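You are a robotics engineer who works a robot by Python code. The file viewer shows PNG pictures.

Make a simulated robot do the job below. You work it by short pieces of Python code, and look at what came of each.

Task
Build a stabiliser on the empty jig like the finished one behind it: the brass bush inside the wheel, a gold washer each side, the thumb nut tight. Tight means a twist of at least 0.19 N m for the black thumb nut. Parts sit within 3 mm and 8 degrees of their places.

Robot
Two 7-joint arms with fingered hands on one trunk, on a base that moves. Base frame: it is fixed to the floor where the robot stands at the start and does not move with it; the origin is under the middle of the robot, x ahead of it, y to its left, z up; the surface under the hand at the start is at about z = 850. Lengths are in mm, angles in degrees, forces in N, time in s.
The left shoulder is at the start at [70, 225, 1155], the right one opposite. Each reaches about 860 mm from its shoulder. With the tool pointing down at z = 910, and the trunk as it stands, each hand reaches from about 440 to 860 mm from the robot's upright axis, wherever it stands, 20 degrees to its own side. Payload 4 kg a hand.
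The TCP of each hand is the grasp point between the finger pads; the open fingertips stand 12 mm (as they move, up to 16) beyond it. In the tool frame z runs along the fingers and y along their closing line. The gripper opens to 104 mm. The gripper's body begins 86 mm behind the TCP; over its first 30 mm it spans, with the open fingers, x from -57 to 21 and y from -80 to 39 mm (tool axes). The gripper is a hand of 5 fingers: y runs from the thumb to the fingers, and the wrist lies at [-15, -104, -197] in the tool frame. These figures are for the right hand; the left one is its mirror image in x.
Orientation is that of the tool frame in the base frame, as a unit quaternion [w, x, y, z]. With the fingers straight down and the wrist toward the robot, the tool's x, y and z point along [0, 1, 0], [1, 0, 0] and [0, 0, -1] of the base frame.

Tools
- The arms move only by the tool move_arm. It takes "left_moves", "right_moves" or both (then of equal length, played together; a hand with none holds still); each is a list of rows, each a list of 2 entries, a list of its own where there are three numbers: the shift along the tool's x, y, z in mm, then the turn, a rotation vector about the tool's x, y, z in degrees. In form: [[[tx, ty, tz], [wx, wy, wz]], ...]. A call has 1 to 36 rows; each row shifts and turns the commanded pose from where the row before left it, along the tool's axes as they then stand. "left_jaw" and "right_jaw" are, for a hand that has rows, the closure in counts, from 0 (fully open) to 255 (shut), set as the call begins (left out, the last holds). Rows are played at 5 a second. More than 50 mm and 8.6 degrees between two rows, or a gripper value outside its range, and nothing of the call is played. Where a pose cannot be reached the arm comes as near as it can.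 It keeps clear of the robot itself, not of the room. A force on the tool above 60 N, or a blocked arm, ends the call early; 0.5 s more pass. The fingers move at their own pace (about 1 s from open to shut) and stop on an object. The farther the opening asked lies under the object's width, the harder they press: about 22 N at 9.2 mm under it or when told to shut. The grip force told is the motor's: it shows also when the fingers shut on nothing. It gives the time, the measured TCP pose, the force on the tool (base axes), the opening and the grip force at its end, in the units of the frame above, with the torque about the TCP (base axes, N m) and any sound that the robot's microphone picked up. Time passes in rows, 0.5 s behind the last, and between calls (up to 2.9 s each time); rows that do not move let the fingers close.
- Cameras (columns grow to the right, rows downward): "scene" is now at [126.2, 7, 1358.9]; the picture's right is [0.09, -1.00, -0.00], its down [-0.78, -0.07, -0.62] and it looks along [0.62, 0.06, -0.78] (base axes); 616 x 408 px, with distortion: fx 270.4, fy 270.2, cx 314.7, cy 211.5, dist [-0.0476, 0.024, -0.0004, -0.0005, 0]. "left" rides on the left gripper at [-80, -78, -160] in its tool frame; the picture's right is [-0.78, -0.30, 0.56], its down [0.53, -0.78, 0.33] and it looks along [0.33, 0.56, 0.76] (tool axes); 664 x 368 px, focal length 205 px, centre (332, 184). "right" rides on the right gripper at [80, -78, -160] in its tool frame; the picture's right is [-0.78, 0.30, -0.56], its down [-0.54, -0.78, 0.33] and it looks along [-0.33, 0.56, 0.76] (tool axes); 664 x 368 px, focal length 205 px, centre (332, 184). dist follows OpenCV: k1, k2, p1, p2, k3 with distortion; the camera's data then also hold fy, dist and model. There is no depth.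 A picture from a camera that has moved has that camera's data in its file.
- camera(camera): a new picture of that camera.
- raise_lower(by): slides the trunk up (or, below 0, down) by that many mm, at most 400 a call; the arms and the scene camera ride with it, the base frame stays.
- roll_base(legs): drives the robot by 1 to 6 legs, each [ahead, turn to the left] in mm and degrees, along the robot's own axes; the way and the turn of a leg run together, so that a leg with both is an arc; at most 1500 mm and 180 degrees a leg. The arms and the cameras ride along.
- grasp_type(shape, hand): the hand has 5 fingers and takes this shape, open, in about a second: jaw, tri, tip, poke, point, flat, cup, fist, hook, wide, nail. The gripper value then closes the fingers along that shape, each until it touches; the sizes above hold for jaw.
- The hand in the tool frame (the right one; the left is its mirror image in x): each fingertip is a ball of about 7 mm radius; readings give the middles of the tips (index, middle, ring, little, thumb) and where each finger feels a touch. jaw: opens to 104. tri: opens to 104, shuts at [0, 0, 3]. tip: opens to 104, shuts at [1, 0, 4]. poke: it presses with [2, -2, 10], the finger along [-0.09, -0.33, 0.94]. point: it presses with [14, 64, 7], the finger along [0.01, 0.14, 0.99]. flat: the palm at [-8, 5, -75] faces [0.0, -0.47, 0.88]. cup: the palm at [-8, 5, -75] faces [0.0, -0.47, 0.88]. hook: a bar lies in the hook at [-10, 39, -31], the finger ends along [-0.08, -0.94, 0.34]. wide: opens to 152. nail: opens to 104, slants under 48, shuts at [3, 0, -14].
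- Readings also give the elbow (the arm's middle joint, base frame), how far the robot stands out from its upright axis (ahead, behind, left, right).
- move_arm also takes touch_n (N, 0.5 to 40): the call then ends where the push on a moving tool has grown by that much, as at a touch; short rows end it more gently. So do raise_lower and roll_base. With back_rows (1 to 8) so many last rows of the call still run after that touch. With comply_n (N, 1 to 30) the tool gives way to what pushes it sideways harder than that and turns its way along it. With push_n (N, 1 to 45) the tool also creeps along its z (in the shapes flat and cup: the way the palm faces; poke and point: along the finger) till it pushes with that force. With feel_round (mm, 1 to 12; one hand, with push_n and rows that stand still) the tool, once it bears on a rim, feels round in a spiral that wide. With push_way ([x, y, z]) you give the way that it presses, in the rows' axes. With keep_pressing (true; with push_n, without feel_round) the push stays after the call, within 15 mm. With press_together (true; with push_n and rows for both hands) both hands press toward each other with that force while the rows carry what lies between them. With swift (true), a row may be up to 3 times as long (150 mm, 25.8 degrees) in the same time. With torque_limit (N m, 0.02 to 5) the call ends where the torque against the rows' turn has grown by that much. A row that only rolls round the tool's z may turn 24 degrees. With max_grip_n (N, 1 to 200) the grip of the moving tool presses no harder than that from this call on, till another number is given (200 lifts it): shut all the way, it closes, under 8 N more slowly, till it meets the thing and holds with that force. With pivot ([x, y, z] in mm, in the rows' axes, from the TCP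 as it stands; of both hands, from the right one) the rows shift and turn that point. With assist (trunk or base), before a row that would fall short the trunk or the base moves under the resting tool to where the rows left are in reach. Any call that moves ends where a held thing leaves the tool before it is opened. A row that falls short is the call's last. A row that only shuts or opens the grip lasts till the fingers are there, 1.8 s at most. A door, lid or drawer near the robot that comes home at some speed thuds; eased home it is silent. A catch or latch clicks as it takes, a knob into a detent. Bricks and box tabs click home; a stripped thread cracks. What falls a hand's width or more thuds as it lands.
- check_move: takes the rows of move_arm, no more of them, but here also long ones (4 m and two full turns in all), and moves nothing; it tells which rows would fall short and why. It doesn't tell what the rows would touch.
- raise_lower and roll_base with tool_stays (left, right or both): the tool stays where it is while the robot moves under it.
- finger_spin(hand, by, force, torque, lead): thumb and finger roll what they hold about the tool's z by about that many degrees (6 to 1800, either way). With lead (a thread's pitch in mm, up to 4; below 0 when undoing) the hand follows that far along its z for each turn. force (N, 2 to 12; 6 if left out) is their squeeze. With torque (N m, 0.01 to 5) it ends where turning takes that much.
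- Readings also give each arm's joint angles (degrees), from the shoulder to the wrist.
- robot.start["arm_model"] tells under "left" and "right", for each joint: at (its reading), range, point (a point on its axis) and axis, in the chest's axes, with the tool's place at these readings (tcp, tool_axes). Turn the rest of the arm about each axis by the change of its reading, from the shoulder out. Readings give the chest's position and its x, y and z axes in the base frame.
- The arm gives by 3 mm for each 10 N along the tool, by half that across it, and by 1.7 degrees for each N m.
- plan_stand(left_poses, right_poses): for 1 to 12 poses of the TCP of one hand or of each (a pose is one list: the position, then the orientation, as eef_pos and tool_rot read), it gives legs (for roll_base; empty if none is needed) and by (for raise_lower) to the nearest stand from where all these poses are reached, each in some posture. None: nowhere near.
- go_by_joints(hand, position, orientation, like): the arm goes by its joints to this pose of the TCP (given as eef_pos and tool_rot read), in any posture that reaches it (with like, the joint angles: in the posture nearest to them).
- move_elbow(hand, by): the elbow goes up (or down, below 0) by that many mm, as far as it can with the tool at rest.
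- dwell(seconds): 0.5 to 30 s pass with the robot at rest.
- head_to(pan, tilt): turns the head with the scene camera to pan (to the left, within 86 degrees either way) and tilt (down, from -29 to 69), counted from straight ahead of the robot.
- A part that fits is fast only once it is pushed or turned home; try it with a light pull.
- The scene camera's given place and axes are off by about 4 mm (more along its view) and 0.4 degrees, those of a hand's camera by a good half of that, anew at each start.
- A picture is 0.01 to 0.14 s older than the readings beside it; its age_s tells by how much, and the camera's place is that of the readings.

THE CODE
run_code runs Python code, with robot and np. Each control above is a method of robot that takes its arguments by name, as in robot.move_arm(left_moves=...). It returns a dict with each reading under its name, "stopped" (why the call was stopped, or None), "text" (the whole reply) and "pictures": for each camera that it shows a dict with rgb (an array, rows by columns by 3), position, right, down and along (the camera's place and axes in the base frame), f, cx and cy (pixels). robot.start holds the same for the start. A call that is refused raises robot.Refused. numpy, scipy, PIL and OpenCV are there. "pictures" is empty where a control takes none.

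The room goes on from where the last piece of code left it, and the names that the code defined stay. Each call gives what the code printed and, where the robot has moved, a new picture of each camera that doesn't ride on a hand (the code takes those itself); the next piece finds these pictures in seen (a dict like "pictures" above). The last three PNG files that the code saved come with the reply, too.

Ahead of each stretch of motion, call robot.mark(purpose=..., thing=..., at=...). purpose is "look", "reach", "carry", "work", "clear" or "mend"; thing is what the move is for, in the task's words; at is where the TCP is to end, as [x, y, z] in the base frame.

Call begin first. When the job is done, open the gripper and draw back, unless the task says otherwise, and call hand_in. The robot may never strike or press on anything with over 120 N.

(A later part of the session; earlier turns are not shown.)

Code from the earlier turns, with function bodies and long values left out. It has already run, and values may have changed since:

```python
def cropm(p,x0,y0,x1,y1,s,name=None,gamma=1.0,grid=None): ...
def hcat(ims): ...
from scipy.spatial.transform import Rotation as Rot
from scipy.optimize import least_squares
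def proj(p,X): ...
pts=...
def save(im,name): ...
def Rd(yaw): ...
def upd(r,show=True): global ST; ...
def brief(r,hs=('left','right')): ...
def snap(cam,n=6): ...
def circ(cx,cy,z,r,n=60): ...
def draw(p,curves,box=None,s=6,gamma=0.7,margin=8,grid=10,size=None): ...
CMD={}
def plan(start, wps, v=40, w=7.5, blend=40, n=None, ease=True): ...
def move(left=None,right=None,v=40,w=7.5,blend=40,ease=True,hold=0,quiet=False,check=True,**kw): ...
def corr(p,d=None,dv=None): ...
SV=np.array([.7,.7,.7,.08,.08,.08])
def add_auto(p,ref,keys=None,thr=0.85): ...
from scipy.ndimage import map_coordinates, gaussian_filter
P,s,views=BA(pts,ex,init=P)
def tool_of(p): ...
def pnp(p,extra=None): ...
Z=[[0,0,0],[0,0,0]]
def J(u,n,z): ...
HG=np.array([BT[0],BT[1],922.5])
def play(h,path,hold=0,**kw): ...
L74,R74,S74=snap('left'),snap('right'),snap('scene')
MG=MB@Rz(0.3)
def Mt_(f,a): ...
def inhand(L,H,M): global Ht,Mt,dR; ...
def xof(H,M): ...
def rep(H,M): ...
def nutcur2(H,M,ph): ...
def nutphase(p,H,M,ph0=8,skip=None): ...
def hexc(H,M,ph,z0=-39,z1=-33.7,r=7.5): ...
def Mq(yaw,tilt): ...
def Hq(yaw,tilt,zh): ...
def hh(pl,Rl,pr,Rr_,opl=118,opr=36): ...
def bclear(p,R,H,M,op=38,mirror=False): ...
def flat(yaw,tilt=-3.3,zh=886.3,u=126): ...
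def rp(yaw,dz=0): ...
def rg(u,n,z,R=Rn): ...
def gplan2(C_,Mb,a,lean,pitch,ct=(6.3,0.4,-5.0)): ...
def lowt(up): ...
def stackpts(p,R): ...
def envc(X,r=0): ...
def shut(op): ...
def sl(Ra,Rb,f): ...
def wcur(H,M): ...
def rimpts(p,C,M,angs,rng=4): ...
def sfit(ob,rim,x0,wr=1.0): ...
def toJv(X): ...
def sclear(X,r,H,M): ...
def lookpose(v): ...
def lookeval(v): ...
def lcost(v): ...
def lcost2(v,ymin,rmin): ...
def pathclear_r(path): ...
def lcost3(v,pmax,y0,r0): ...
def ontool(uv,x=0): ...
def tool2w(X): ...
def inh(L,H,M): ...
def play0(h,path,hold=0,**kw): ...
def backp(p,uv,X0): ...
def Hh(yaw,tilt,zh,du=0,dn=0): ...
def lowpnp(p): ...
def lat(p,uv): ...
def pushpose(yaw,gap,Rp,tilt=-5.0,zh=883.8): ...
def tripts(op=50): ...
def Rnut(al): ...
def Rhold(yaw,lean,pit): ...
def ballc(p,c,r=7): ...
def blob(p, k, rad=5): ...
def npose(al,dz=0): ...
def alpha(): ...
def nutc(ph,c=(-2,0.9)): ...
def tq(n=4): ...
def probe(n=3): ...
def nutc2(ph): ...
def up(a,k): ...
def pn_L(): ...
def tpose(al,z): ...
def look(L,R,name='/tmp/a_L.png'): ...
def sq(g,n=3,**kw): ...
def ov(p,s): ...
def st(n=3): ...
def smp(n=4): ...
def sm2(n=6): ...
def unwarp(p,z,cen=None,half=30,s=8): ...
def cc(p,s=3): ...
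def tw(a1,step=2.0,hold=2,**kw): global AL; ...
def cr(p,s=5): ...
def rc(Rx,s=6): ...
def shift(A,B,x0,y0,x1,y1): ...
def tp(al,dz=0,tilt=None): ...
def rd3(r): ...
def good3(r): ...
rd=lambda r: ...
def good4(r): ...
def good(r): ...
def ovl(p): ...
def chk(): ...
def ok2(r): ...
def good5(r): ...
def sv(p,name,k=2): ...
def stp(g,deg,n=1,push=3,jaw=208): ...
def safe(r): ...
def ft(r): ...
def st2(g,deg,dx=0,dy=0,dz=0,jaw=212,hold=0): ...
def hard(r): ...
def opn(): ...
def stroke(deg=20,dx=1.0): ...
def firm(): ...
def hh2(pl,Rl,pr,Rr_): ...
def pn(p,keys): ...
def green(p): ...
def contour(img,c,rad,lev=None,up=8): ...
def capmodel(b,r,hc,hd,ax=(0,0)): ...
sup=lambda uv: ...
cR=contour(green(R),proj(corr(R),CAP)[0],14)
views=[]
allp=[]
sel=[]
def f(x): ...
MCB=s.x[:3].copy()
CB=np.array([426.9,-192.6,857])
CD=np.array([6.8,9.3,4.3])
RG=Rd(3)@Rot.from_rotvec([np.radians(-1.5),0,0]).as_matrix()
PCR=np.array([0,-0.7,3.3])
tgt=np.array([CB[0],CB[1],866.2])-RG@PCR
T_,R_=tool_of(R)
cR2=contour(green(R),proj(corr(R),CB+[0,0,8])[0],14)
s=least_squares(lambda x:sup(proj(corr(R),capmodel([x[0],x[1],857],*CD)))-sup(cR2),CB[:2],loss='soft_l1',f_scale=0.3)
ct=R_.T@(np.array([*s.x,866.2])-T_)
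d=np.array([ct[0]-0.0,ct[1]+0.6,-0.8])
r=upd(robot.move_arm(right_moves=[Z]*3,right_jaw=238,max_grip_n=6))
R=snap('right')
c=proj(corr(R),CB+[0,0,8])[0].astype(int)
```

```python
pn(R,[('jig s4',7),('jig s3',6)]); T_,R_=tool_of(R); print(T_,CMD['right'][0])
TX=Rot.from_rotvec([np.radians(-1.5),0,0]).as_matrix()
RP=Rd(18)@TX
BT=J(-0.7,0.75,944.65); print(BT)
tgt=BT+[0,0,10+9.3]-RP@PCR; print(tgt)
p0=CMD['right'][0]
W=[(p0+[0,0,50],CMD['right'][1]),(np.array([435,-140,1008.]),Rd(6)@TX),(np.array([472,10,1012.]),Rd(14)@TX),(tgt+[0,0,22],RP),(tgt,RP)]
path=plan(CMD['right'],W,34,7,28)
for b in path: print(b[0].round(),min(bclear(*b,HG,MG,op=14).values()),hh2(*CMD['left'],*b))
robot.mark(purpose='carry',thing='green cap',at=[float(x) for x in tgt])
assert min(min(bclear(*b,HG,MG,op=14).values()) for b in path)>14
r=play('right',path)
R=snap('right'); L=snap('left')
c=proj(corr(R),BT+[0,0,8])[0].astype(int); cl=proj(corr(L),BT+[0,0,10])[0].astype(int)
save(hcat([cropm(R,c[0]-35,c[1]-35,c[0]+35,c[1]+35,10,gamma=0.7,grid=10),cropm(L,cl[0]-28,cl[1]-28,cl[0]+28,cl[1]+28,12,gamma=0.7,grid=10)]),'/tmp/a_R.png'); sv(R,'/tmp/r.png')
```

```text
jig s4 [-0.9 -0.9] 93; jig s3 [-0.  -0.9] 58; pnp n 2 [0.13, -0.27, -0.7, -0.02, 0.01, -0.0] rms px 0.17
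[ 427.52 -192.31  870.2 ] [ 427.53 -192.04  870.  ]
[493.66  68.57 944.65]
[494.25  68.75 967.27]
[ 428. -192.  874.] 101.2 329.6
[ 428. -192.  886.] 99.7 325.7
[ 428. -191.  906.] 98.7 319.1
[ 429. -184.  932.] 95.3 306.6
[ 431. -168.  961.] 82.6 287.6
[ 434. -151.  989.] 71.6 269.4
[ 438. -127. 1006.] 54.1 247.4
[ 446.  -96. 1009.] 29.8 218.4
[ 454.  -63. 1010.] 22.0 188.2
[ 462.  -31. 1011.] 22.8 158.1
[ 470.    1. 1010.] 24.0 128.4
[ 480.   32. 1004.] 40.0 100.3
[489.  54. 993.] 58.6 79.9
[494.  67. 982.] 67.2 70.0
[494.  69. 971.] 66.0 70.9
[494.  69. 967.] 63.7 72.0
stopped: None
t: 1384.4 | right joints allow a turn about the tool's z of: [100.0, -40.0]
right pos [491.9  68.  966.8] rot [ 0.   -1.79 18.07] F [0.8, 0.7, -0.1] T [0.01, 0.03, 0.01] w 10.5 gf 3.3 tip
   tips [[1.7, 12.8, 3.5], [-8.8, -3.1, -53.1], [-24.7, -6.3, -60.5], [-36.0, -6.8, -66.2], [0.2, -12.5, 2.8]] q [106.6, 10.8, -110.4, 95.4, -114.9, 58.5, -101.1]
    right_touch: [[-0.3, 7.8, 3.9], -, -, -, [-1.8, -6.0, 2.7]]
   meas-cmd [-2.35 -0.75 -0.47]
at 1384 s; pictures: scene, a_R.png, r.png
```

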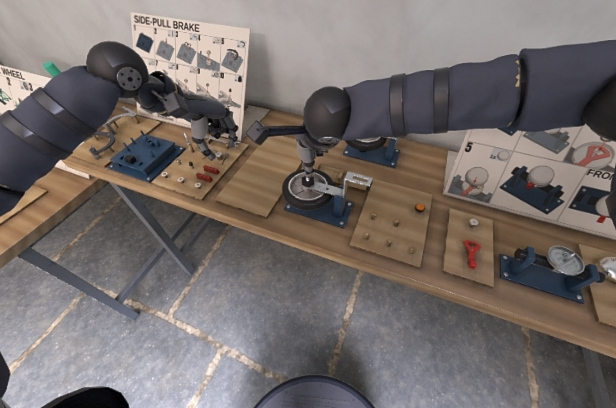

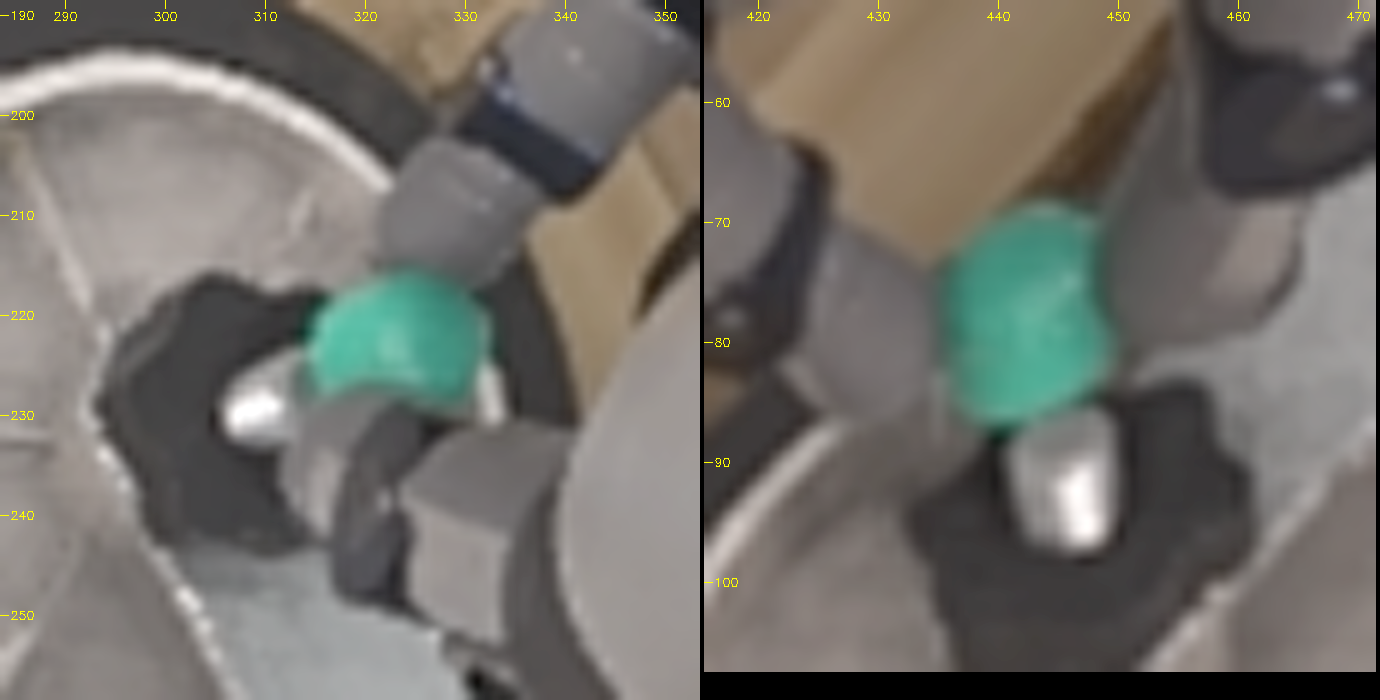

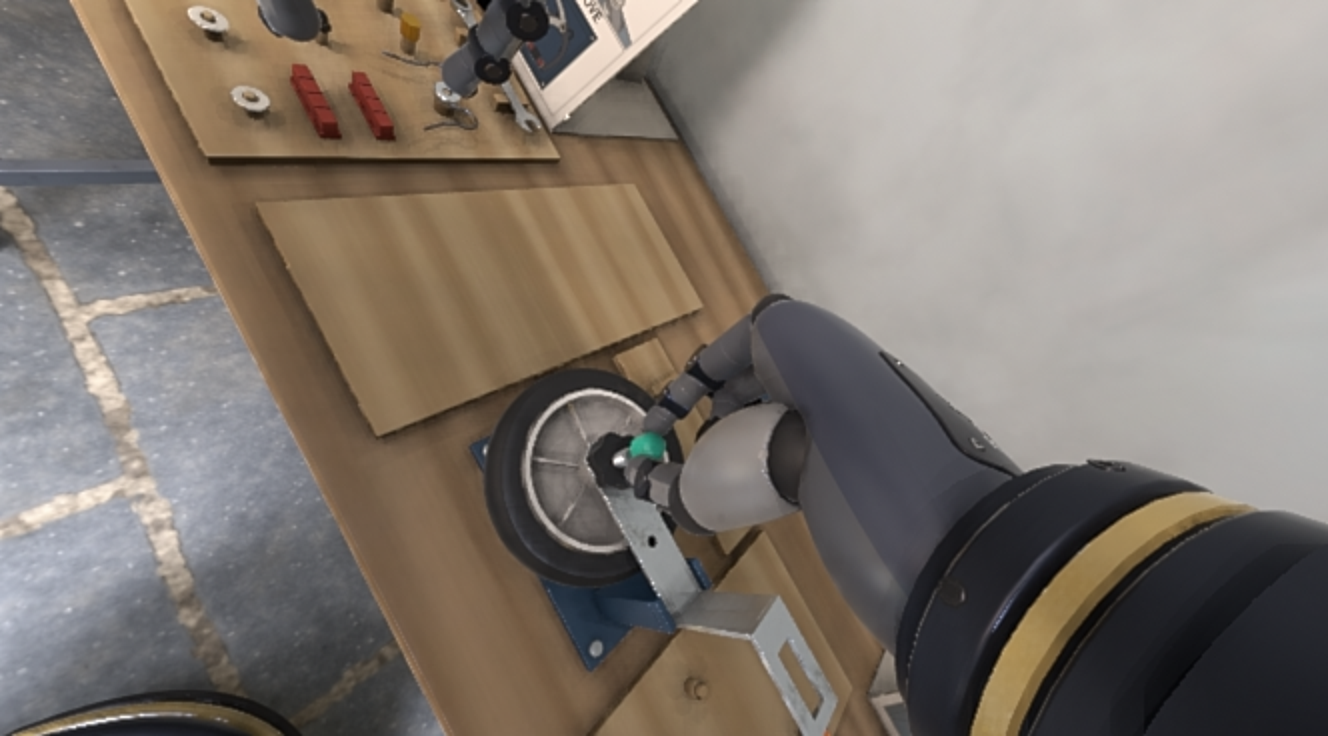

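```python
pn(R,[('jig s4',6)]); pn(L,[('jig s4',5),('jig s2',5),('m s2',3),('m s4',3)])
T_,R_=tool_of(R); print('tool',T_,CMD['right'][0])
def capR(b,rv,r,hc,hd):
    X=np.vstack([circ(0,0,0,r,48)]+[circ(0,0,hc+hd*np.sin(t),r*np.cos(t),48) for t in np.linspace(0,1.5,9)])
    return (X-[0,0,7])@Rot.from_rotvec(np.radians([rv[0],rv[1],0])).as_matrix().T+b
from scipy.spatial import ConvexHull
def hulld(uv,c):
    h=ConvexHull(uv); return (c@h.equations[:,:2].T+h.equations[:,2]).max(1)
kR=contour(green(R),[323,222],14)[::3]; kL=contour(green(L),[442,78],14)[::3]
vR=kR[~((kR[:,1]>226.3)&(kR[:,0]<329))]; vL=kL[~((kL[:,0]>447)&(kL[:,1]>71)&(kL[:,1]<81))]
def f(x): return np.concatenate([hulld(proj(corr(R),capR(x[:3],x[3:5],*CD)),vR),hulld(proj(corr(L),capR(x[:3],x[3:5],*CD)),vL)])
best=None
for r0 in ([0,0],[20,0],[-20,0],[0,20],[0,-20]):
    s=least_squares(f,[*(T_+R_@[0,0,5.5]),*r0],loss='soft_l1',f_scale=0.3,x_scale=[1,1,1,5,5]); print(s.x.round(1),round(s.cost,2))
    if best is None or s.cost<best.cost: best=s
x=best.x; ax=Rot.from_rotvec(np.radians([x[3],x[4],0])).as_matrix()[:,2]; print('centre in tool',R_.T@(x[:3]-T_),'axis in tool',R_.T@ax,'axis',ax)
bolt=lambda b:[circ(b[0],b[1],944.65,4,30),circ(b[0],b[1],935,4,30)]
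save(hcat([draw(R,[capR(x[:3],x[3:5],*CD)[::3]]+bolt(BT),box=(295,200,345,250),s=14),draw(L,[capR(x[:3],x[3:5],*CD)[::3]]+bolt(BT),box=(420,58,470,108),s=14)]),'/tmp/a_R.png')
```

```text
jig s4 [-0.5  1.4] 40; pnp n 1 [1.08, 0.23, -0.01, 0.01, -0.04, 0.02] rms px 0.09
jig s4 [-1.1  0.7] 35; jig s2 [-0.9  0.9] 34; m s2 [-0.7  0.4] 14; m s4 [-1.8 -3.2] 46; pnp n 4 [-0.19, -1.3, -0.27, 0.01, 0.08, -0.04] rms px 1.3
tool [493.48  68.9  967.12] [494.25  68.75 967.27]
[494.2  68.8 960.8   0.3  -2.3] 3.43
[494.2  68.8 960.8   0.3  -2.3] 3.43
[494.2  68.8 960.8   0.3  -2.3] 3.43
[494.2  68.8 960.8   0.3  -2.3] 3.43
[494.2  68.8 960.8   0.3  -2.3] 3.43
centre in tool [-0.28  0.5   6.32] axis in tool [ 0.   -0.01 -1.  ] axis [-0.04 -0.01  1.  ]
at 1384 s; pictures: a_R.png
```

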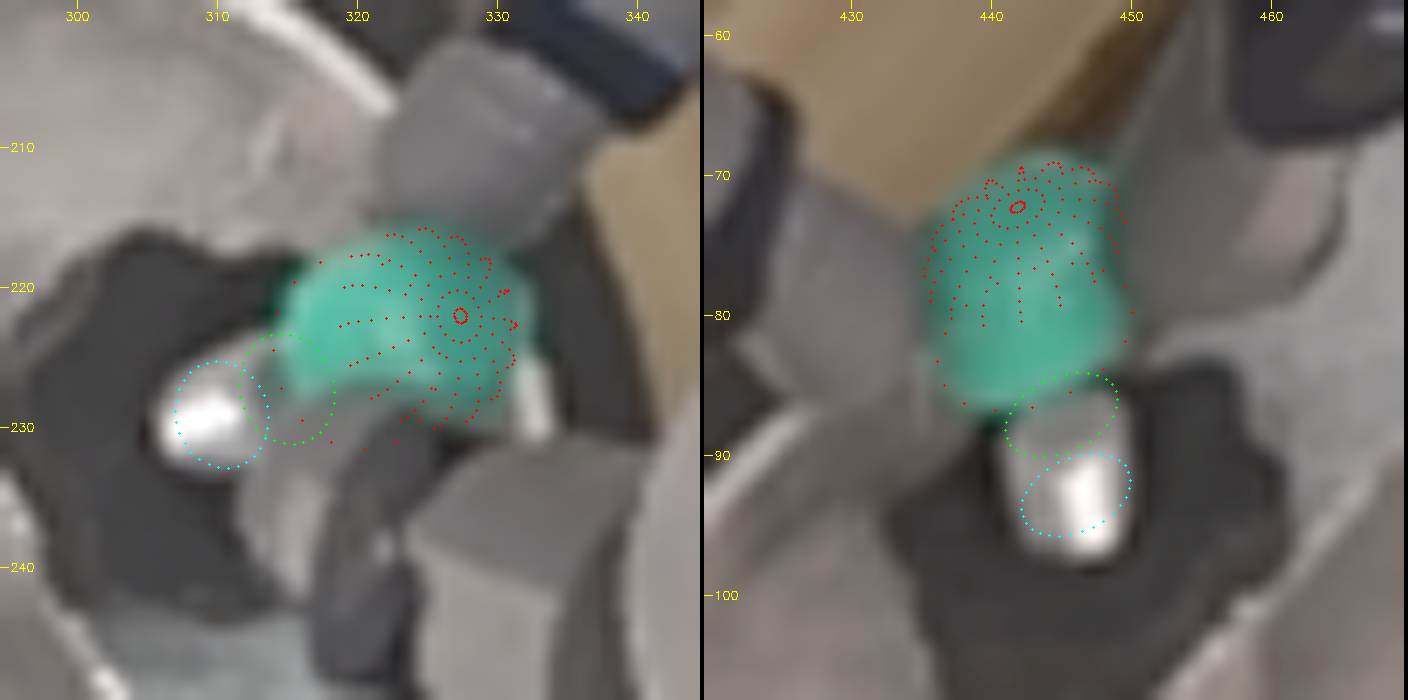

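```python
pts['m s4']=[o for o in pts['m s4'] if o[0] is not L]; pnp(L)
s=least_squares(f,x,loss='soft_l1',f_scale=0.3,x_scale=[1,1,1,5,5]); x=s.x; print(x.round(2),s.cost)
ax=Rot.from_rotvec(np.radians([x[3],x[4],0])).as_matrix()[:,2]; base=x[:3]-7*ax; print('base',base)
# bolt: bright against the black nut
def boltc(p,c):
    g=p['rgb'].astype(float)[...,0]; g=np.minimum(g,150)
    return g
def edgepts(p,b,z0=933.0,z1=944.65):
    q=corr(p); uv=proj(q,np.vstack([circ(b[0],b[1],z0,4,60),circ(b[0],b[1],z1,4,60)])); h=ConvexHull(uv); V=uv[h.vertices]; V=np.vstack([V,V[:1]])
    d=np.r_[0,np.cumsum(np.linalg.norm(np.diff(V,axis=0),axis=1))]; t=np.arange(0,d[-1],0.7); E=np.stack([np.interp(t,d,V[:,0]),np.interp(t,d,V[:,1])],1)
    Tn=np.roll(E,-1,0)-np.roll(E,1,0); Nn=np.stack([Tn[:,1],-Tn[:,0]],1); Nn/=np.linalg.norm(Nn,axis=1)[:,None]
    g=p['rgb'].astype(float).mean(2); out=[]
    for e,n_ in zip(E,Nn):
        ss=np.linspace(-2,2.2,43); I=map_coordinates(g,[e[1]+ss*n_[1],e[0]+ss*n_[0]],order=3)
        if I[-6:].max()<55 and I[:8].min()>80:
            lev=(min(I[:10].mean(),140)+I[-6:].mean())/2; k=np.where(I>lev)[0].max(); out.append(e+n_*ss[k])
    return np.array(out)
eR=edgepts(R,BT); eL=edgepts(L,BT); print(len(eR),len(eL))
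bm=lambda y:np.vstack([circ(y[0],y[1],y[2],y[3],60),circ(y[0],y[1],944.65,y[3],60)])
s2=least_squares(lambda y:np.concatenate([hulld(proj(corr(R),bm(y)),eR),hulld(proj(corr(L),bm(y)),eL)]),[BT[0],BT[1],933,4],loss='soft_l1',f_scale=0.3); print(s2.x.round(2),np.sqrt(np.mean(s2.fun**2)))
```

```text
pnp n 3 [-0.37, -0.98, -0.08, -0.03, 0.04, -0.03] rms px 0.13
[494.28  68.8  960.9    0.62  -2.26] 3.164815115284705
base [494.55  68.88 953.9 ]
23 38
[493.82  68.87 932.7    3.97] 0.32979624449728184
at 1384 s; pictures: none, as the robot has not moved
```

```python
CMD['right']=(T_.copy(),R_.copy())
bt=R_.T@(base-T_); print(bt)
R2=Rot.from_rotvec(np.radians([-0.4,1.8,0])).as_matrix()@R_
BT=np.array([493.8,68.85,944.65])
cp=lambda z:(np.array([BT[0],BT[1],z])-R2@bt,R2)
path=[cp(z) for z in (952,949,946.5,944.5,942.5,940.5,938.5,937,936)]
robot.mark(purpose='carry',thing='green cap',at=[float(v) for v in path[-1][0]])
r=play('right',path,touch_n=4); print(r.get('heard'))
R=snap('right'); L=snap('left')
save(hcat([cropm(R,295,195,350,250,12,gamma=0.7,grid=10),cropm(L,418,62,473,117,12,gamma=0.7,grid=10)]),'/tmp/a_R.png')
```

```text
[-0.29  0.61 13.24]
stopped: stopped in row 9 (right hand): the force on the tool changed by as much as was asked; the commanded pose now lies on the row's line, as far along as the tool got
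t: 1386.7 | right joints allow a turn about the tool's z of: [100.0, -40.0] | heard: snap | stopped in row 9 (right hand): the force on the tool changed by as much as was asked; the commanded pose now lies on the row's line, as far along as the tool got
right pos [493.   66.4 952.2] rot [ 0.08  0.08 17.98] F [-0.3, 0.2, 1.9] T [-0.03, 0.02, -0.02] w 11.3 gf 4.9 tip
   tips [[0.7, 7.2, 2.0], [-7.7, -3.2, -54.8], [-24.5, -6.4, -62.2], [-37.1, -7.2, -68.2], [0.1, -6.6, 1.0]] q [105.1, 10.5, -110.8, 94.0, -114.0, 57.8, -102.3]
    right_touch: [[1.3, 5.9, 4.1], -, -, -, [0.3, -5.0, 4.6]]
   meas-cmd [0. 0. 0.]
snap
at 1387 s; pictures: scene, a_R.png
```

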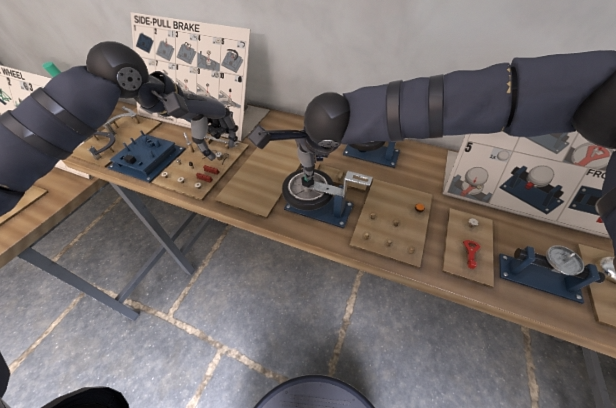

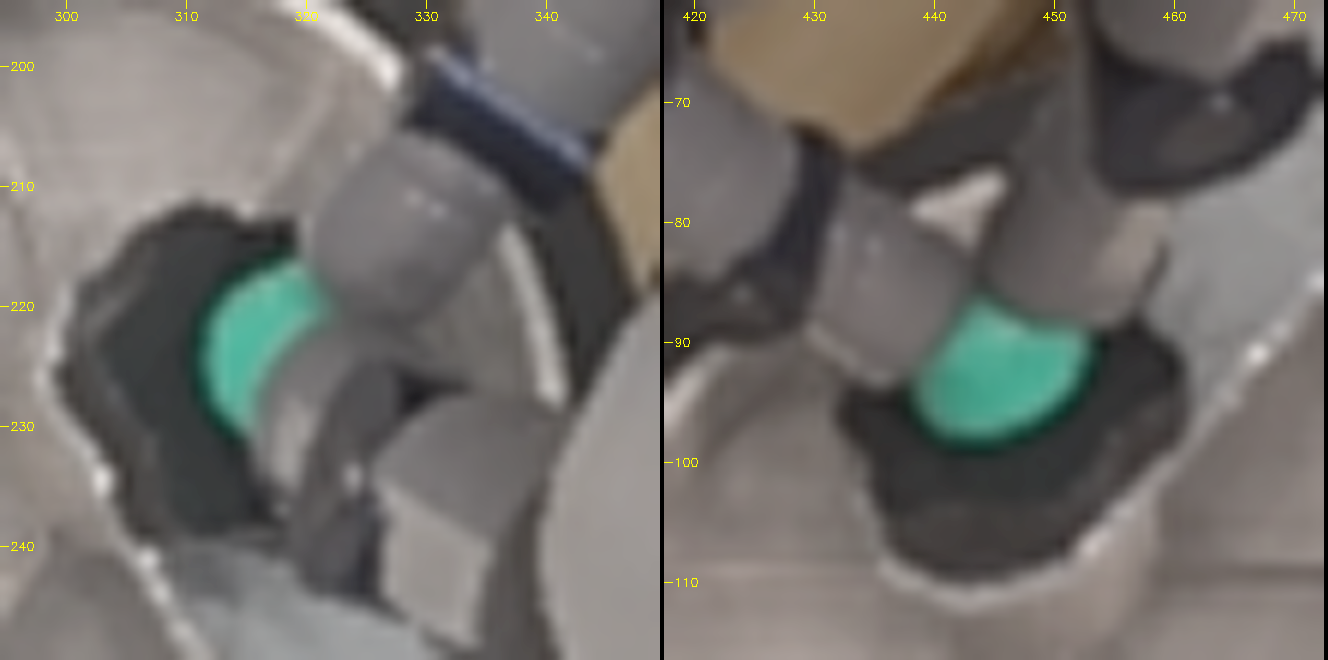

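```python
pn(R,[('jig s4',6)]); T_,R_=tool_of(R); print(T_)
CMD['right']=(T_.copy(),R_.copy())
RF=np.array([489.0,-198.6,873.7])
RG=Rd(8)@TX
pre=np.array([RF[0],RF[1],912.])
W=[(T_+[0,0,38],R_),(np.array([486,10,1012.]),Rd(16)),(np.array([484,-130,1008.]),Rd(10)@TX),(pre+[0,0,28],RG),(pre,RG)]
path=[(T_.copy(),R_.copy())]+plan(CMD['right'],W,34,7,26)
for b in path: print(b[0].round(),min(bclear(*b,HG,MG,op=36).values()),end='; ')
assert min(min(bclear(*b,HG,MG,op=36).values()) for b in path)>14
robot.mark(purpose='reach',thing='orange reflector',at=[float(v) for v in pre])
r=play('right',path,right_jaw=176,max_grip_n=6)
R=snap('right'); L=snap('left')
c=proj(corr(R),RF)[0].astype(int)
save(hcat([cropm(R,c[0]-28,c[1]-28,c[0]+28,c[1]+28,12,gamma=0.7,grid=10),cropm(L,418,62,474,118,12,gamma=0.7,grid=10)]),'/tmp/a_R.png'); sv(R,'/tmp/r.png')
```

```text
jig s4 [0.4 0.3] 41; pnp n 1 [-0.0, 0.31, -0.15, 0.02, 0.0, 0.0] rms px 0.05
[493.18  67.96 951.99]
[493.  68. 952.] 55.9; [493.  68. 956.] 57.7; [493.  68. 969.] 61.0; [492.  62. 985.] 58.5; [ 490.   41. 1000.] 43.5; [ 487.   10. 1009.] 25.6; [ 486.  -23. 1011.] 22.9; [ 485.  -56. 1010.] 21.8; [ 485.  -89. 1009.] 29.9; [ 484. -121. 1006.] 53.1; [ 485. -147.  991.] 74.5; [ 487. -171.  968.] 94.9; [ 488. -189.  946.] 111.0; [ 489. -198.  929.] 112.0; [ 489. -199.  916.] 102.4; [ 489. -199.  912.] 99.2; stopped: None
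t: 1391.3 | right joints allow a turn about the tool's z of: [310.0, -30.0]
right pos [ 489.  -199.2  914.4] rot [-0.08 -1.38  7.79] F [-0.1, -0.3, 1.1] T [0.0, -0.01, 0.01] w 31.6 gf 0.0 tip
   tips [[0.3, 22.4, 4.0], [-9.0, -3.9, -47.6], [-25.0, -7.3, -56.4], [-35.9, -7.0, -62.5], [0.4, -24.3, 2.8]] q [105.8, 51.1, -119.9, 113.6, -126.4, 51.4, -108.4]
   meas-cmd [ 0.  -0.6  2.4]
at 1391 s; pictures: scene, a_R.png, r.png
```

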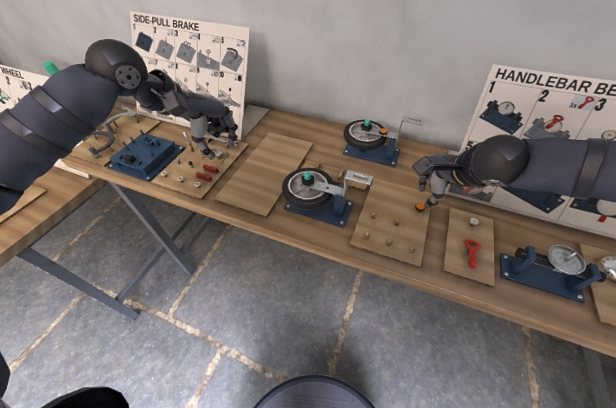

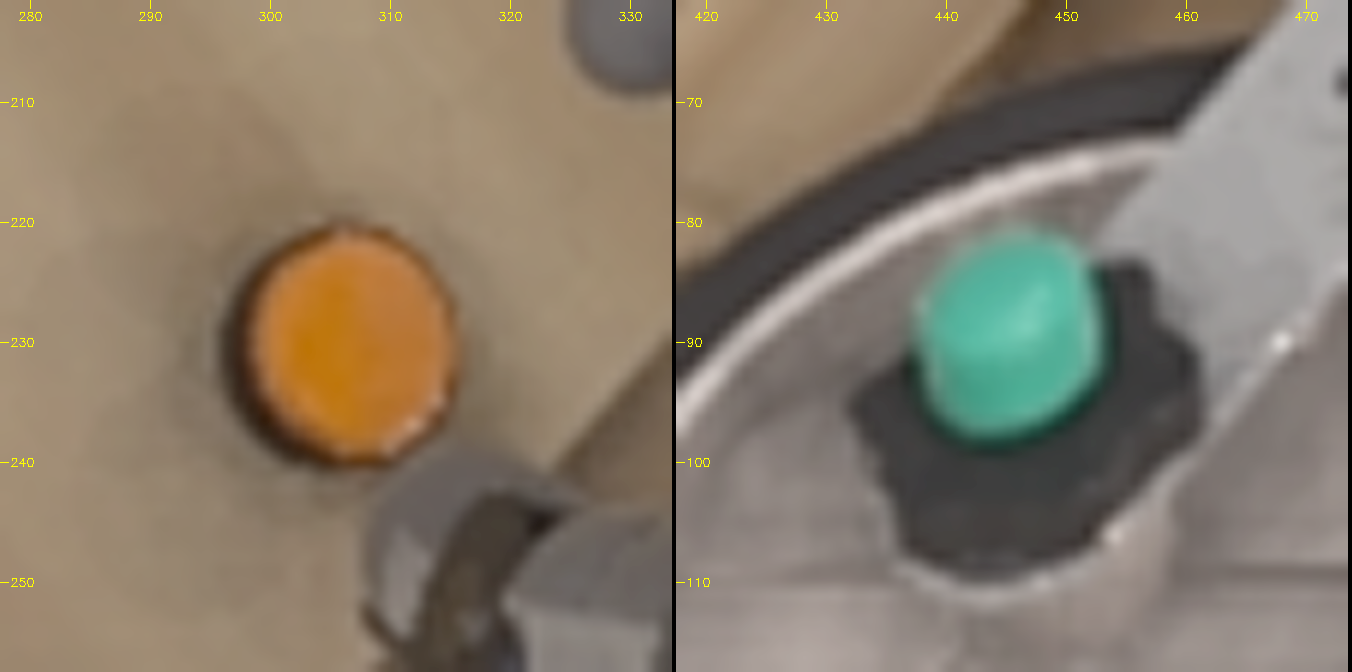

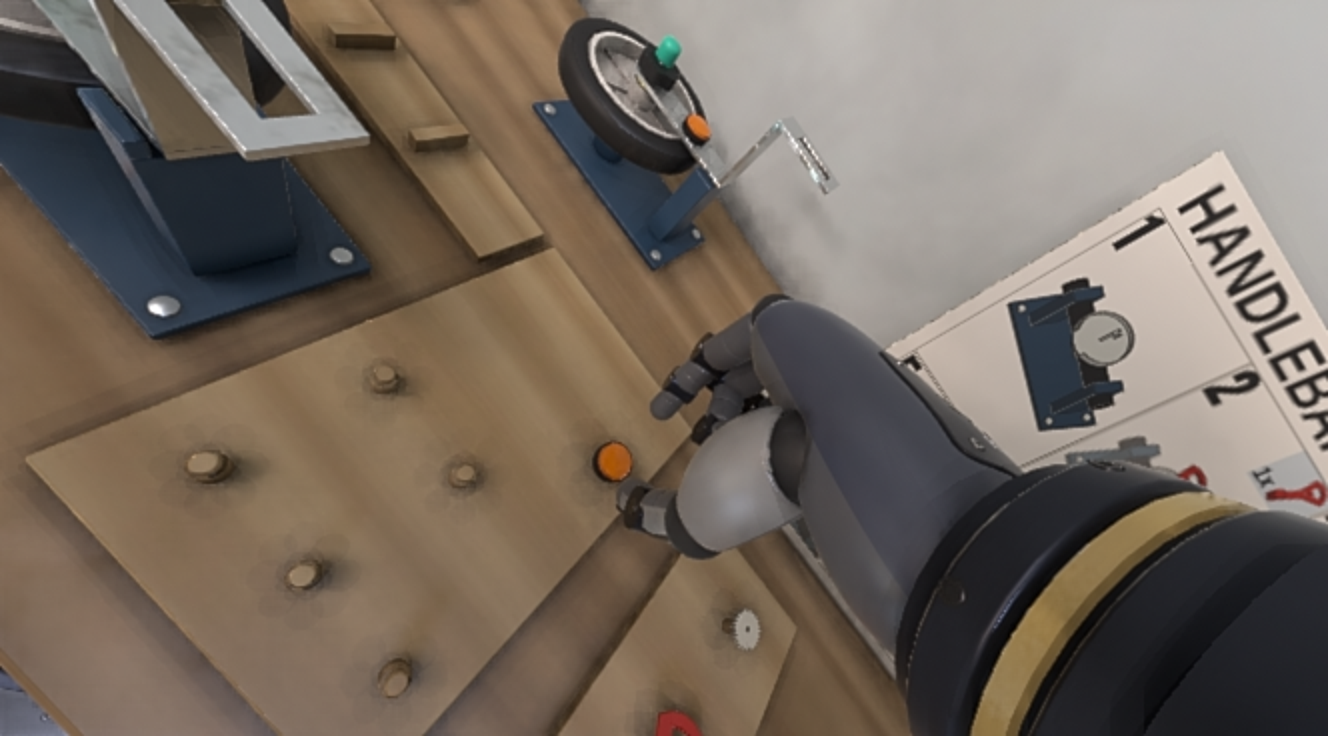

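```python
pn(R,[('jig s4',8),('jig s3',6),('m s2',3),('m s4',3)]); pn(L,[('jig s4',5),('jig s2',5),('m s2',3)])
S=snap('scene'); add_auto(S,S74,keys=['jig s2','jig s4','jig s3'],thr=0.8); pnp(S)
kL=contour(green(L),[445,89],14); kS=contour(green(S),proj(corr(S),BT)[0],8)
s=least_squares(lambda x:np.r_[sup(proj(corr(L),capmodel(x[:3],*CD)))-sup(kL),sup(proj(corr(S),capmodel(x[:3],*CD)))-sup(kS)],[BT[0],BT[1],935],loss='soft_l1',f_scale=0.3); print('my cap base',s.x.round(2),np.sqrt(np.mean(s.fun**2)),'model',MCB)
cand=[]
for p in allp+[R]:
    if 'dv' not in p: continue
    q=corr(p); d=RF-q['position']; H_,W_=p['rgb'].shape[:2]
    if d@q['along']<50: continue
    uv=proj(q,RF)[0]
    if not(16<uv[0]<W_-16 and 16<uv[1]<H_-16): continue
    px=p['rgb'][int(round(uv[1])),int(round(uv[0]))].astype(int)
    if px[0]-px[2]<90: continue
    cand.append((np.degrees(np.arctan2(-d[2],np.hypot(*d[:2]))),np.linalg.norm(d),np.degrees(np.arctan2(d[1],d[0])),p,uv))
cand.sort(key=lambda c:c[0]); ch=[]
for c in cand:
    if not any(abs(c[0]-e[0])<4 and abs(c[2]-e[2])<6 for e in ch): ch.append(c)
for c in ch: print(c[3]['cam'],np.round(c[:3]))
save(hcat([cropm(c[3],int(c[4][0])-15,int(c[4][1])-15,int(c[4][0])+15,int(c[4][1])+15,11,gamma=0.6) for c in ch[:5]]),'/tmp/a_R.png')
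```

```text
jig s4 [-1.   0.1] 74; jig s3 [ 0.8 -0.6] 66; m s2 [ 0.1 -0.6] 18; m s4 [ 0.2 -0.5] 17; pnp n 4 [0.27, 0.08, -0.86, -0.0, 0.02, -0.04] rms px 0.41
jig s4 [-1.1  0.8] 34; jig s2 [-0.7  0.7] 32; m s2 [-0.5  0.4] 14; pnp n 3 [-0.35, -0.76, 0.1, -0.04, 0.03, -0.03] rms px 0.09
jig s2 0.97 [-0.6  0.   0. ]; jig s4 0.98 [-0.4 -0.2  0. ]; jig s3 0.98 [-0.4 -0.6  0. ]; 
pnp n 3 [0.13, 0.08, 0.03, 0.01, -0.02, 0.01] rms px 0.08
my cap base [493.08  69.5  937.  ] 0.2884428738182511 model [713.77 -67.13 936.53]
left [ 16. 320. -55.]
left [ 20. 339. -47.]
left [ 27. 417. -80.]
left [ 29. 383. -71.]
left [ 31. 388. -77.]
right [  32.  420. -102.]
left [ 34. 361. -71.]
right [ 37. 353. -98.]
left [ 38. 365. -68.]
right [ 43. 383. -98.]
left [ 43. 321. -66.]
scene [ 45. 673. -26.]
right [ 46. 327. -54.]
left [ 49. 327. -67.]
scene [ 49. 635. -30.]
right [ 50. 360. -75.]
right [ 50. 203. -46.]
left [ 55. 528. -61.]
left [ 57. 513. -73.]
right [ 60. 228. -37.]
right [ 61. 246. -56.]
right [ 66. 251. -57.]
right [ 71. 271.   4.]
right [ 71. 197. -23.]
right [ 79. 438.  -5.]
right [ 88. 431. -26.]
at 1391 s; pictures: a_R.png
```

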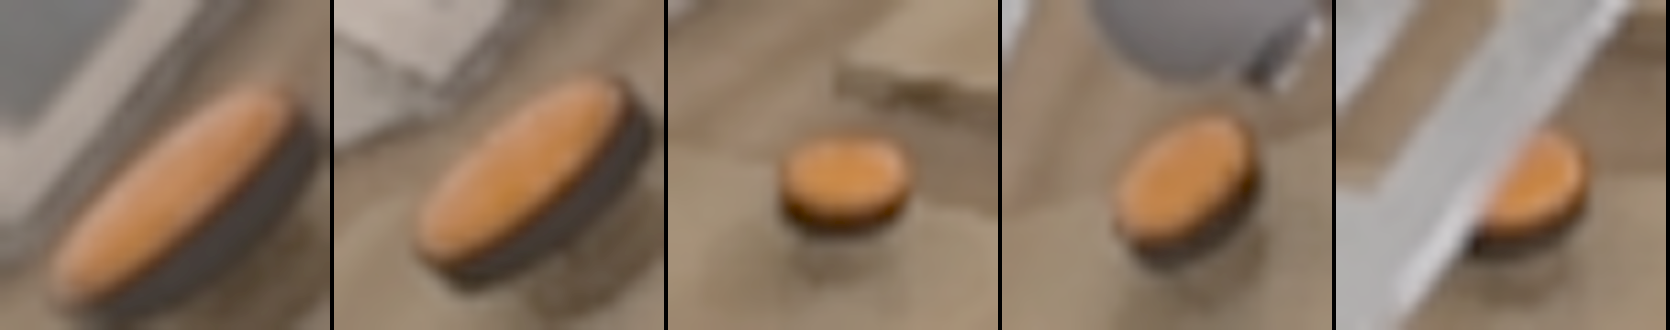

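```python
orange=lambda p:p['rgb'].astype(float)[...,0]-p['rgb'].astype(float)[...,2]
def ocont(p,c,rad):
    o=orange(p); x0,y0=int(c[0]),int(c[1]); w=o[max(0,y0-rad):y0+rad+1,max(0,x0-rad):x0+rad+1]; top=np.percentile(w,97)
    return contour(o,c,rad,lev=top*0.62)
vs=[c for i,c in enumerate(ch) if i in (1,2,3,5,7,9,11,16,19,20,22)]
ks=[ocont(c[3],c[4],17) for c in vs]
def f(x): return np.concatenate([sup(proj(corr(c[3]),circ(*x)))-sup(k) for c,k in zip(vs,ks)])
s=least_squares(f,[*RF,10.5],loss='soft_l1',f_scale=0.3); print(s.x.round(2),np.sqrt(np.mean(s.fun**2)),[round(float(np.abs(q_).mean()),2) for q_ in s.fun.reshape(len(vs),-1)])
RT=s.x.copy()
kR=ocont(R,proj(corr(R),RF)[0],16)
s=least_squares(lambda x:sup(proj(corr(R),circ(x[0],x[1],RT[2],x[2])))-sup(kR),[RF[0],RF[1],10.3]); print('now',s.x.round(2)); RN=s.x.copy()
# model reflector
mv=[]
for v in sel+[(R,)]:
    p=v[0]; uv=proj(corr(p),P['m refl'])[0]
    if 10<uv[0]<p['rgb'].shape[1]-10 and 10<uv[1]<p['rgb'].shape[0]-10 and orange(p)[int(round(uv[1])),int(round(uv[0]))]>90: mv.append((p,ocont(p,uv,10)))
s=least_squares(lambda x:np.concatenate([sup(proj(corr(p),circ(*x)))-sup(k) for p,k in mv]),[*P['m refl'],10.3],loss='soft_l1',f_scale=0.3); print('model',len(mv),s.x.round(2),np.sqrt(np.mean(s.fun**2)),'dist from cap',np.hypot(*(s.x[:2]-MCB[:2]))); MR=s.x.copy()
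dm=lambda zb:[circ(RT[0],RT[1],RT[2],RT[3],40),circ(RT[0],RT[1],zb,11,40),circ(RT[0],RT[1],857,5,20)]
save(hcat([draw(c[3],dm(868.5),box=(int(c[4][0])-20,max(0,int(c[4][1])-16),int(c[4][0])+24,max(0,int(c[4][1])-16)+44),s=10,gamma=0.6) for c in (ch[0],ch[1],ch[3])]+[draw(R,dm(868.5),box=(284,208,328,252),s=10)]),'/tmp/a_R.png')
```

```text
[ 489.37 -198.75  873.24    9.55] 3.936826986550025 [0.54, 0.87, 0.41, 0.84, 0.23, 0.24, 11.34, 0.89, 0.63, 0.1, 0.2]
now [ 490.34 -198.65    9.12]
model 11 [ 700.83 -113.37  929.6     9.1 ] 0.3899358582464467 dist from cap 48.018976569689244
at 1391 s; pictures: a_R.png
```

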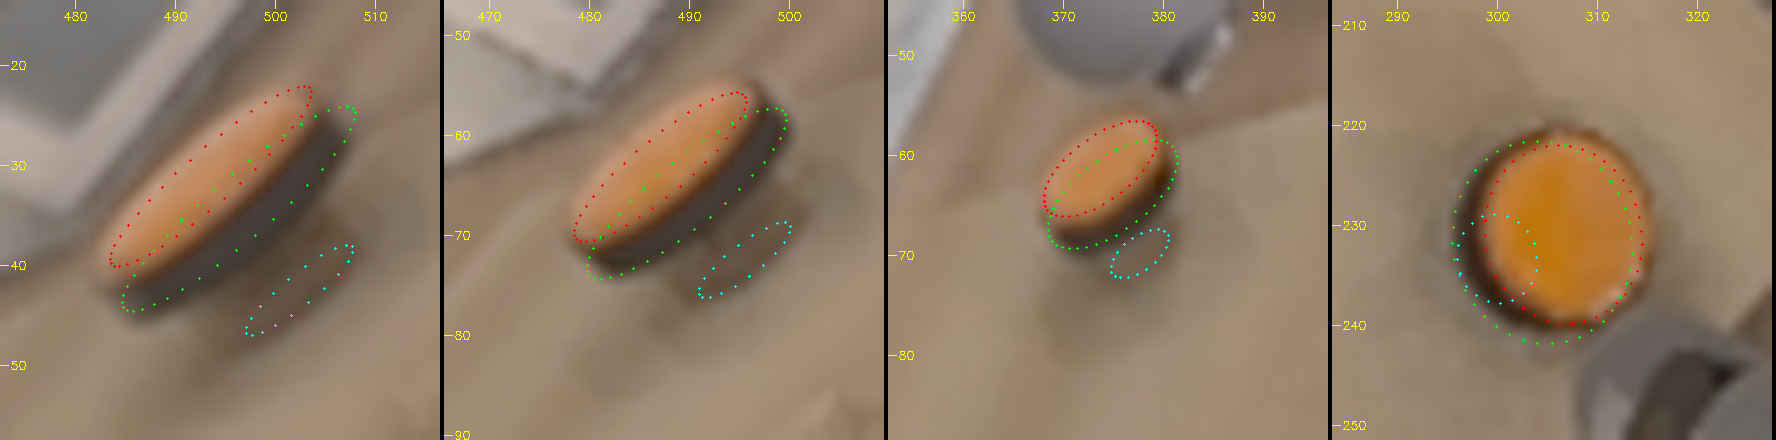

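```python
T_,R_=tool_of(R); print(T_,CMD['right'][0]); CMD['right']=(T_.copy(),R_.copy())
TX=Rot.from_rotvec([np.radians(-1.9),0,0]).as_matrix(); RG=Rd(8)@TX; PCR=np.array([0.2,-0.7,3.35])
tgt=np.array([489.9,-198.7,871.3])-RG@PCR; print(tgt)
robot.mark(purpose='reach',thing='orange reflector',at=[float(v) for v in tgt])
r=move(right=[(tgt,RG)],v=12,w=3,touch_n=3)
R=snap('right'); pn(R,[('jig s3',7),('m s2',3),('m s4',3)]); T_,R_=tool_of(R); print(T_)
kR=ocont(R,proj(corr(R),RF)[0],18); uvc=proj(corr(R),[489.8,-198.7,873.2])[0]; print(uvc)
save(draw(R,[circ(489.8,-198.7,873.2,9.5,40),circ(489.8,-198.7,869,11,40)],box=(295,195,355,255),s=14),'/tmp/a_R.png'); sv(R,'/tmp/r.png')
```

```text
[ 490.1  -198.36  912.82] [ 489.  -198.6  912. ]
[ 490.51 -198.82  874.67]
stopped: None
t: 1393.3 | right joints allow a turn about the tool's z of: [310.0, -30.0]
right pos [ 486.9 -199.   875.3] rot [ 0.08 -1.7   8.27] F [-0.9, 0.1, 0.4] T [-0.03, -0.01, -0.02] w 31.6 gf 0.1 tip
   tips [[0.3, 22.4, 4.0], [-9.0, -3.9, -47.6], [-25.0, -7.3, -56.4], [-35.9, -7.0, -62.5], [0.4, -24.3, 2.8]] q [100.0, 50.4, -120.3, 112.3, -133.8, 49.0, -104.6]
   meas-cmd [-3.61 -0.18  0.63]
jig s3 [ 0.4 -0.6] 85; m s2 [-0.2 -0.7] 20; m s4 [-0.1 -0.3] 18; pnp n 3 [-0.57, -0.17, 0.03, -0.02, 0.02, -0.04] rms px 0.18
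[ 488.58 -197.83  873.42]
[327.96 221.98]
at 1393 s; pictures: scene, a_R.png, r.png
```

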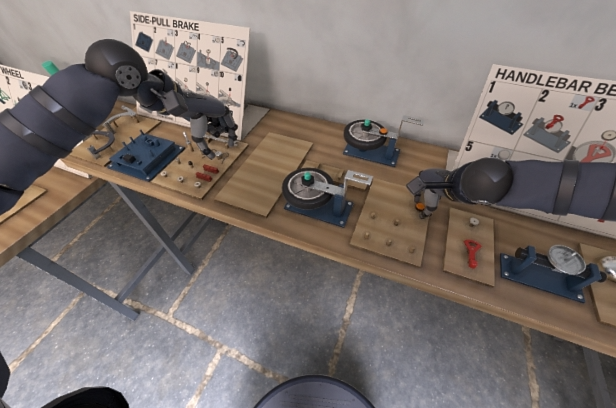

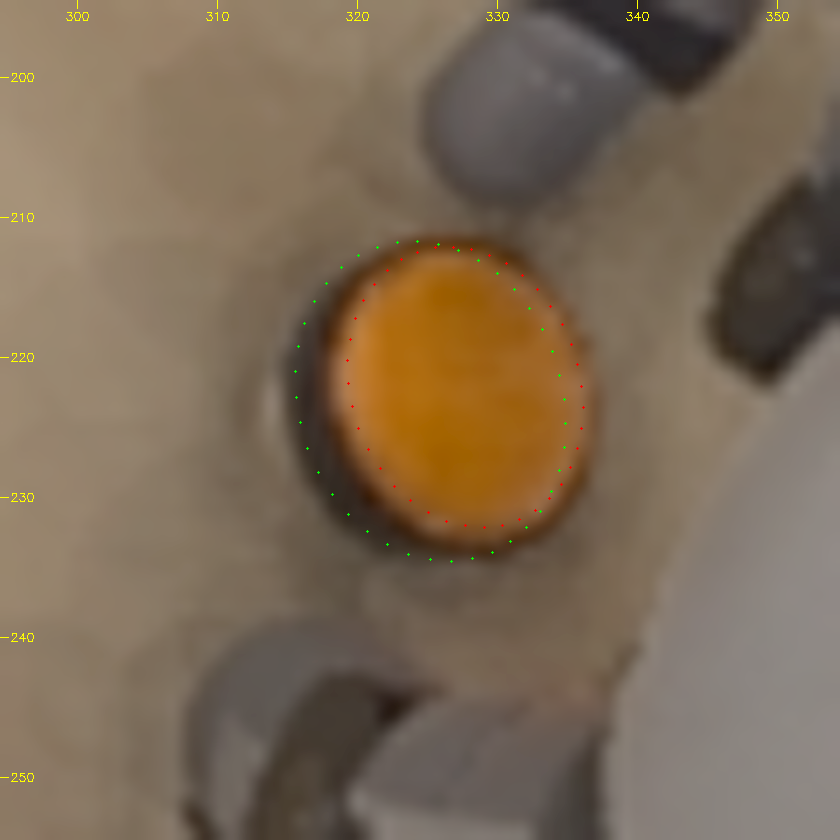

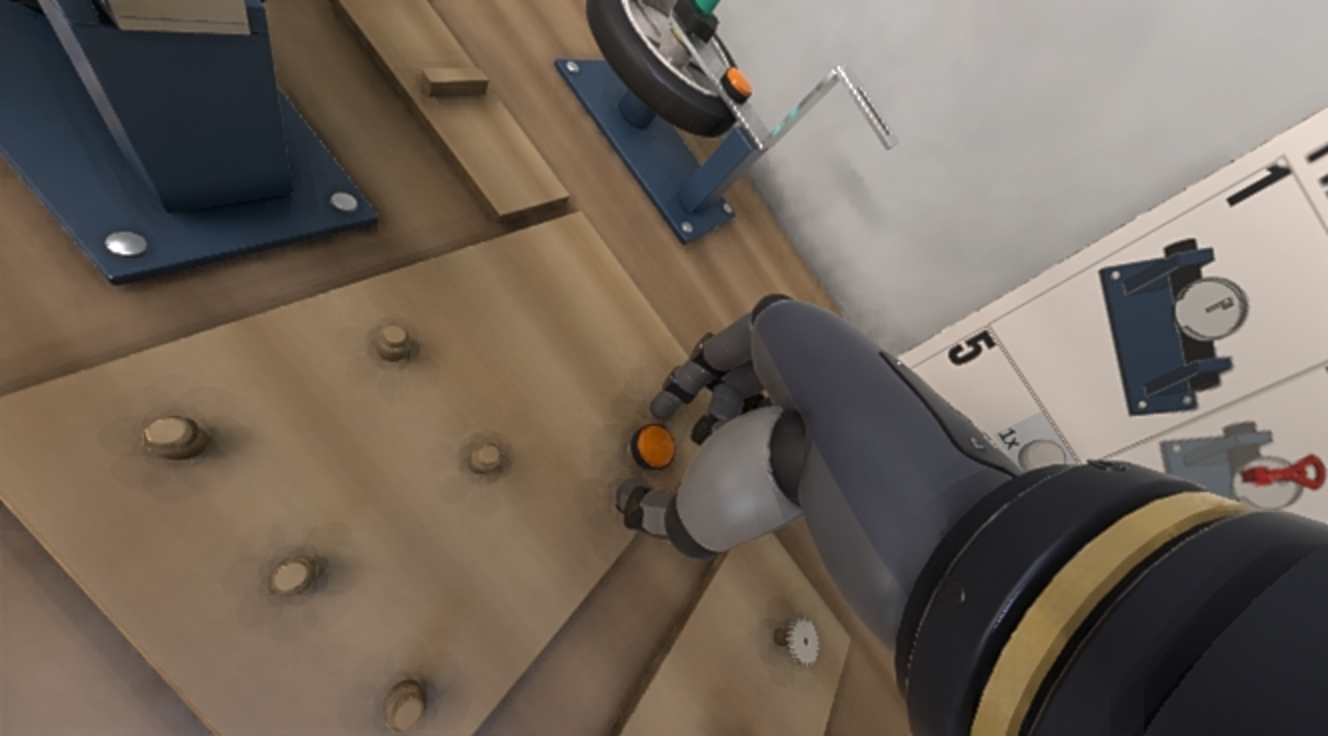

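```python
pn(R,[('jig s4',11)]); T_,R_=tool_of(R); print(T_)
try:
    uv=blob(R,'m s3',2); print()
except Exception as e: print(e)
s=least_squares(lambda x:sup(proj(corr(R),circ(x[0],x[1],873.2,x[2])))-sup(kR),[RF[0],RF[1],10.3]); print('now',s.x.round(2)); 
ct=R_.T@(np.array([s.x[0],s.x[1],871.1])-T_); print('disc centre in tool',ct)
for k in ('jig s4','jig s3','m s2','m s4'):
    o=[o for o in pts[k] if o[0] is R][-1]; print(k,(proj(corr(R),P[k])[0]-o[1:]).round(2))
print(SV)
```

```text
jig s4 [-2.2  0.6] 122; pnp n 4 [0.33, -0.05, -0.52, -0.02, 0.01, -0.05] rms px 0.41
[ 489.49 -197.72  872.88]
m s3 [ 0.3 -0.1] 12; 
now [ 489.9  -198.08    9.2 ]
disc centre in tool [-0.41  0.3   1.79]
jig s4 [ 0.17 -0.21]
jig s3 [-1.08  0.17]
m s2 [0.02 0.16]
m s4 [ 0.14 -0.01]
[0.7  0.7  0.7  0.08 0.08 0.08]
at 1393 s; pictures: none, as the robot has not moved
```

```python
d=np.array([-0.7,1.1,-1.1])
r=upd(robot.move_arm(right_moves=[[d.tolist(),[0,0,0]]])); brief(r,['right'])
r=upd(robot.move_arm(right_moves=[Z]*3,right_jaw=222,max_grip_n=6)); print(r['stopped']); brief(r,['right'])
R=snap('right'); pn(R,[('jig s4',11),('jig s3',7),('m s2',3),('m s4',3)]); T_,R_=tool_of(R); print(T_)
save(draw(R,[circ(489.8,-198.4,873.2,9.5,40),circ(489.8,-198.4,869,11,40)],box=(295,195,355,255),s=14),'/tmp/a_R.png')
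```

```text
t: 1393.8 | right joints allow a turn about the tool's z of: [310.0, -30.0]
right pos [ 490.  -199.   877.3] rot [-0.08 -1.7   8.27] F [0.6, 0.1, -0.2] T [-0.01, 0.01, 0.03] w 31.6 gf 0.1 tip
   tips [[0.3, 22.4, 4.0], [-9.0, -3.9, -47.6], [-25.0, -7.3, -56.4], [-35.9, -7.0, -62.5], [0.4, -24.3, 2.8]] q [100.3, 50.5, -120.3, 112.1, -133.4, 48.9, -105.0]
None
t: 1395.5 | right joints allow a turn about the tool's z of: [310.0, -30.0]
right pos [ 490.  -198.8  877.2] rot [ 0.08 -1.7   8.27] F [0.9, 0.2, 0.7] T [-0.03, 0.0, 0.0] w 19.2 gf 6.1 tip
   tips [[0.4, 14.0, 3.9], [-8.5, -3.2, -53.9], [-25.3, -7.2, -61.7], [-34.5, -7.5, -68.1], [-0.4, -18.0, 3.6]] q [100.3, 50.5, -120.2, 112.1, -133.4, 48.9, -105.0]
    right_mean force: [0.3, 0.1, 0.06]
    right_touch: [[0.1, 10.6, 4.6], -, -, -, [0.3, -11.8, 3.1]]
jig s4 [-6.  -0.6] 128; jig s3 [-2. -1.] 84; m s2 [-0.9 -1.2] 20; m s4 [-0.5 -0.4] 19; pnp n 4 [1.68, -0.64, -1.28, -0.05, -0.01, -0.05] rms px 0.34
[ 490.82 -198.57  875.1 ]
at 1396 s; pictures: scene, a_R.png
```

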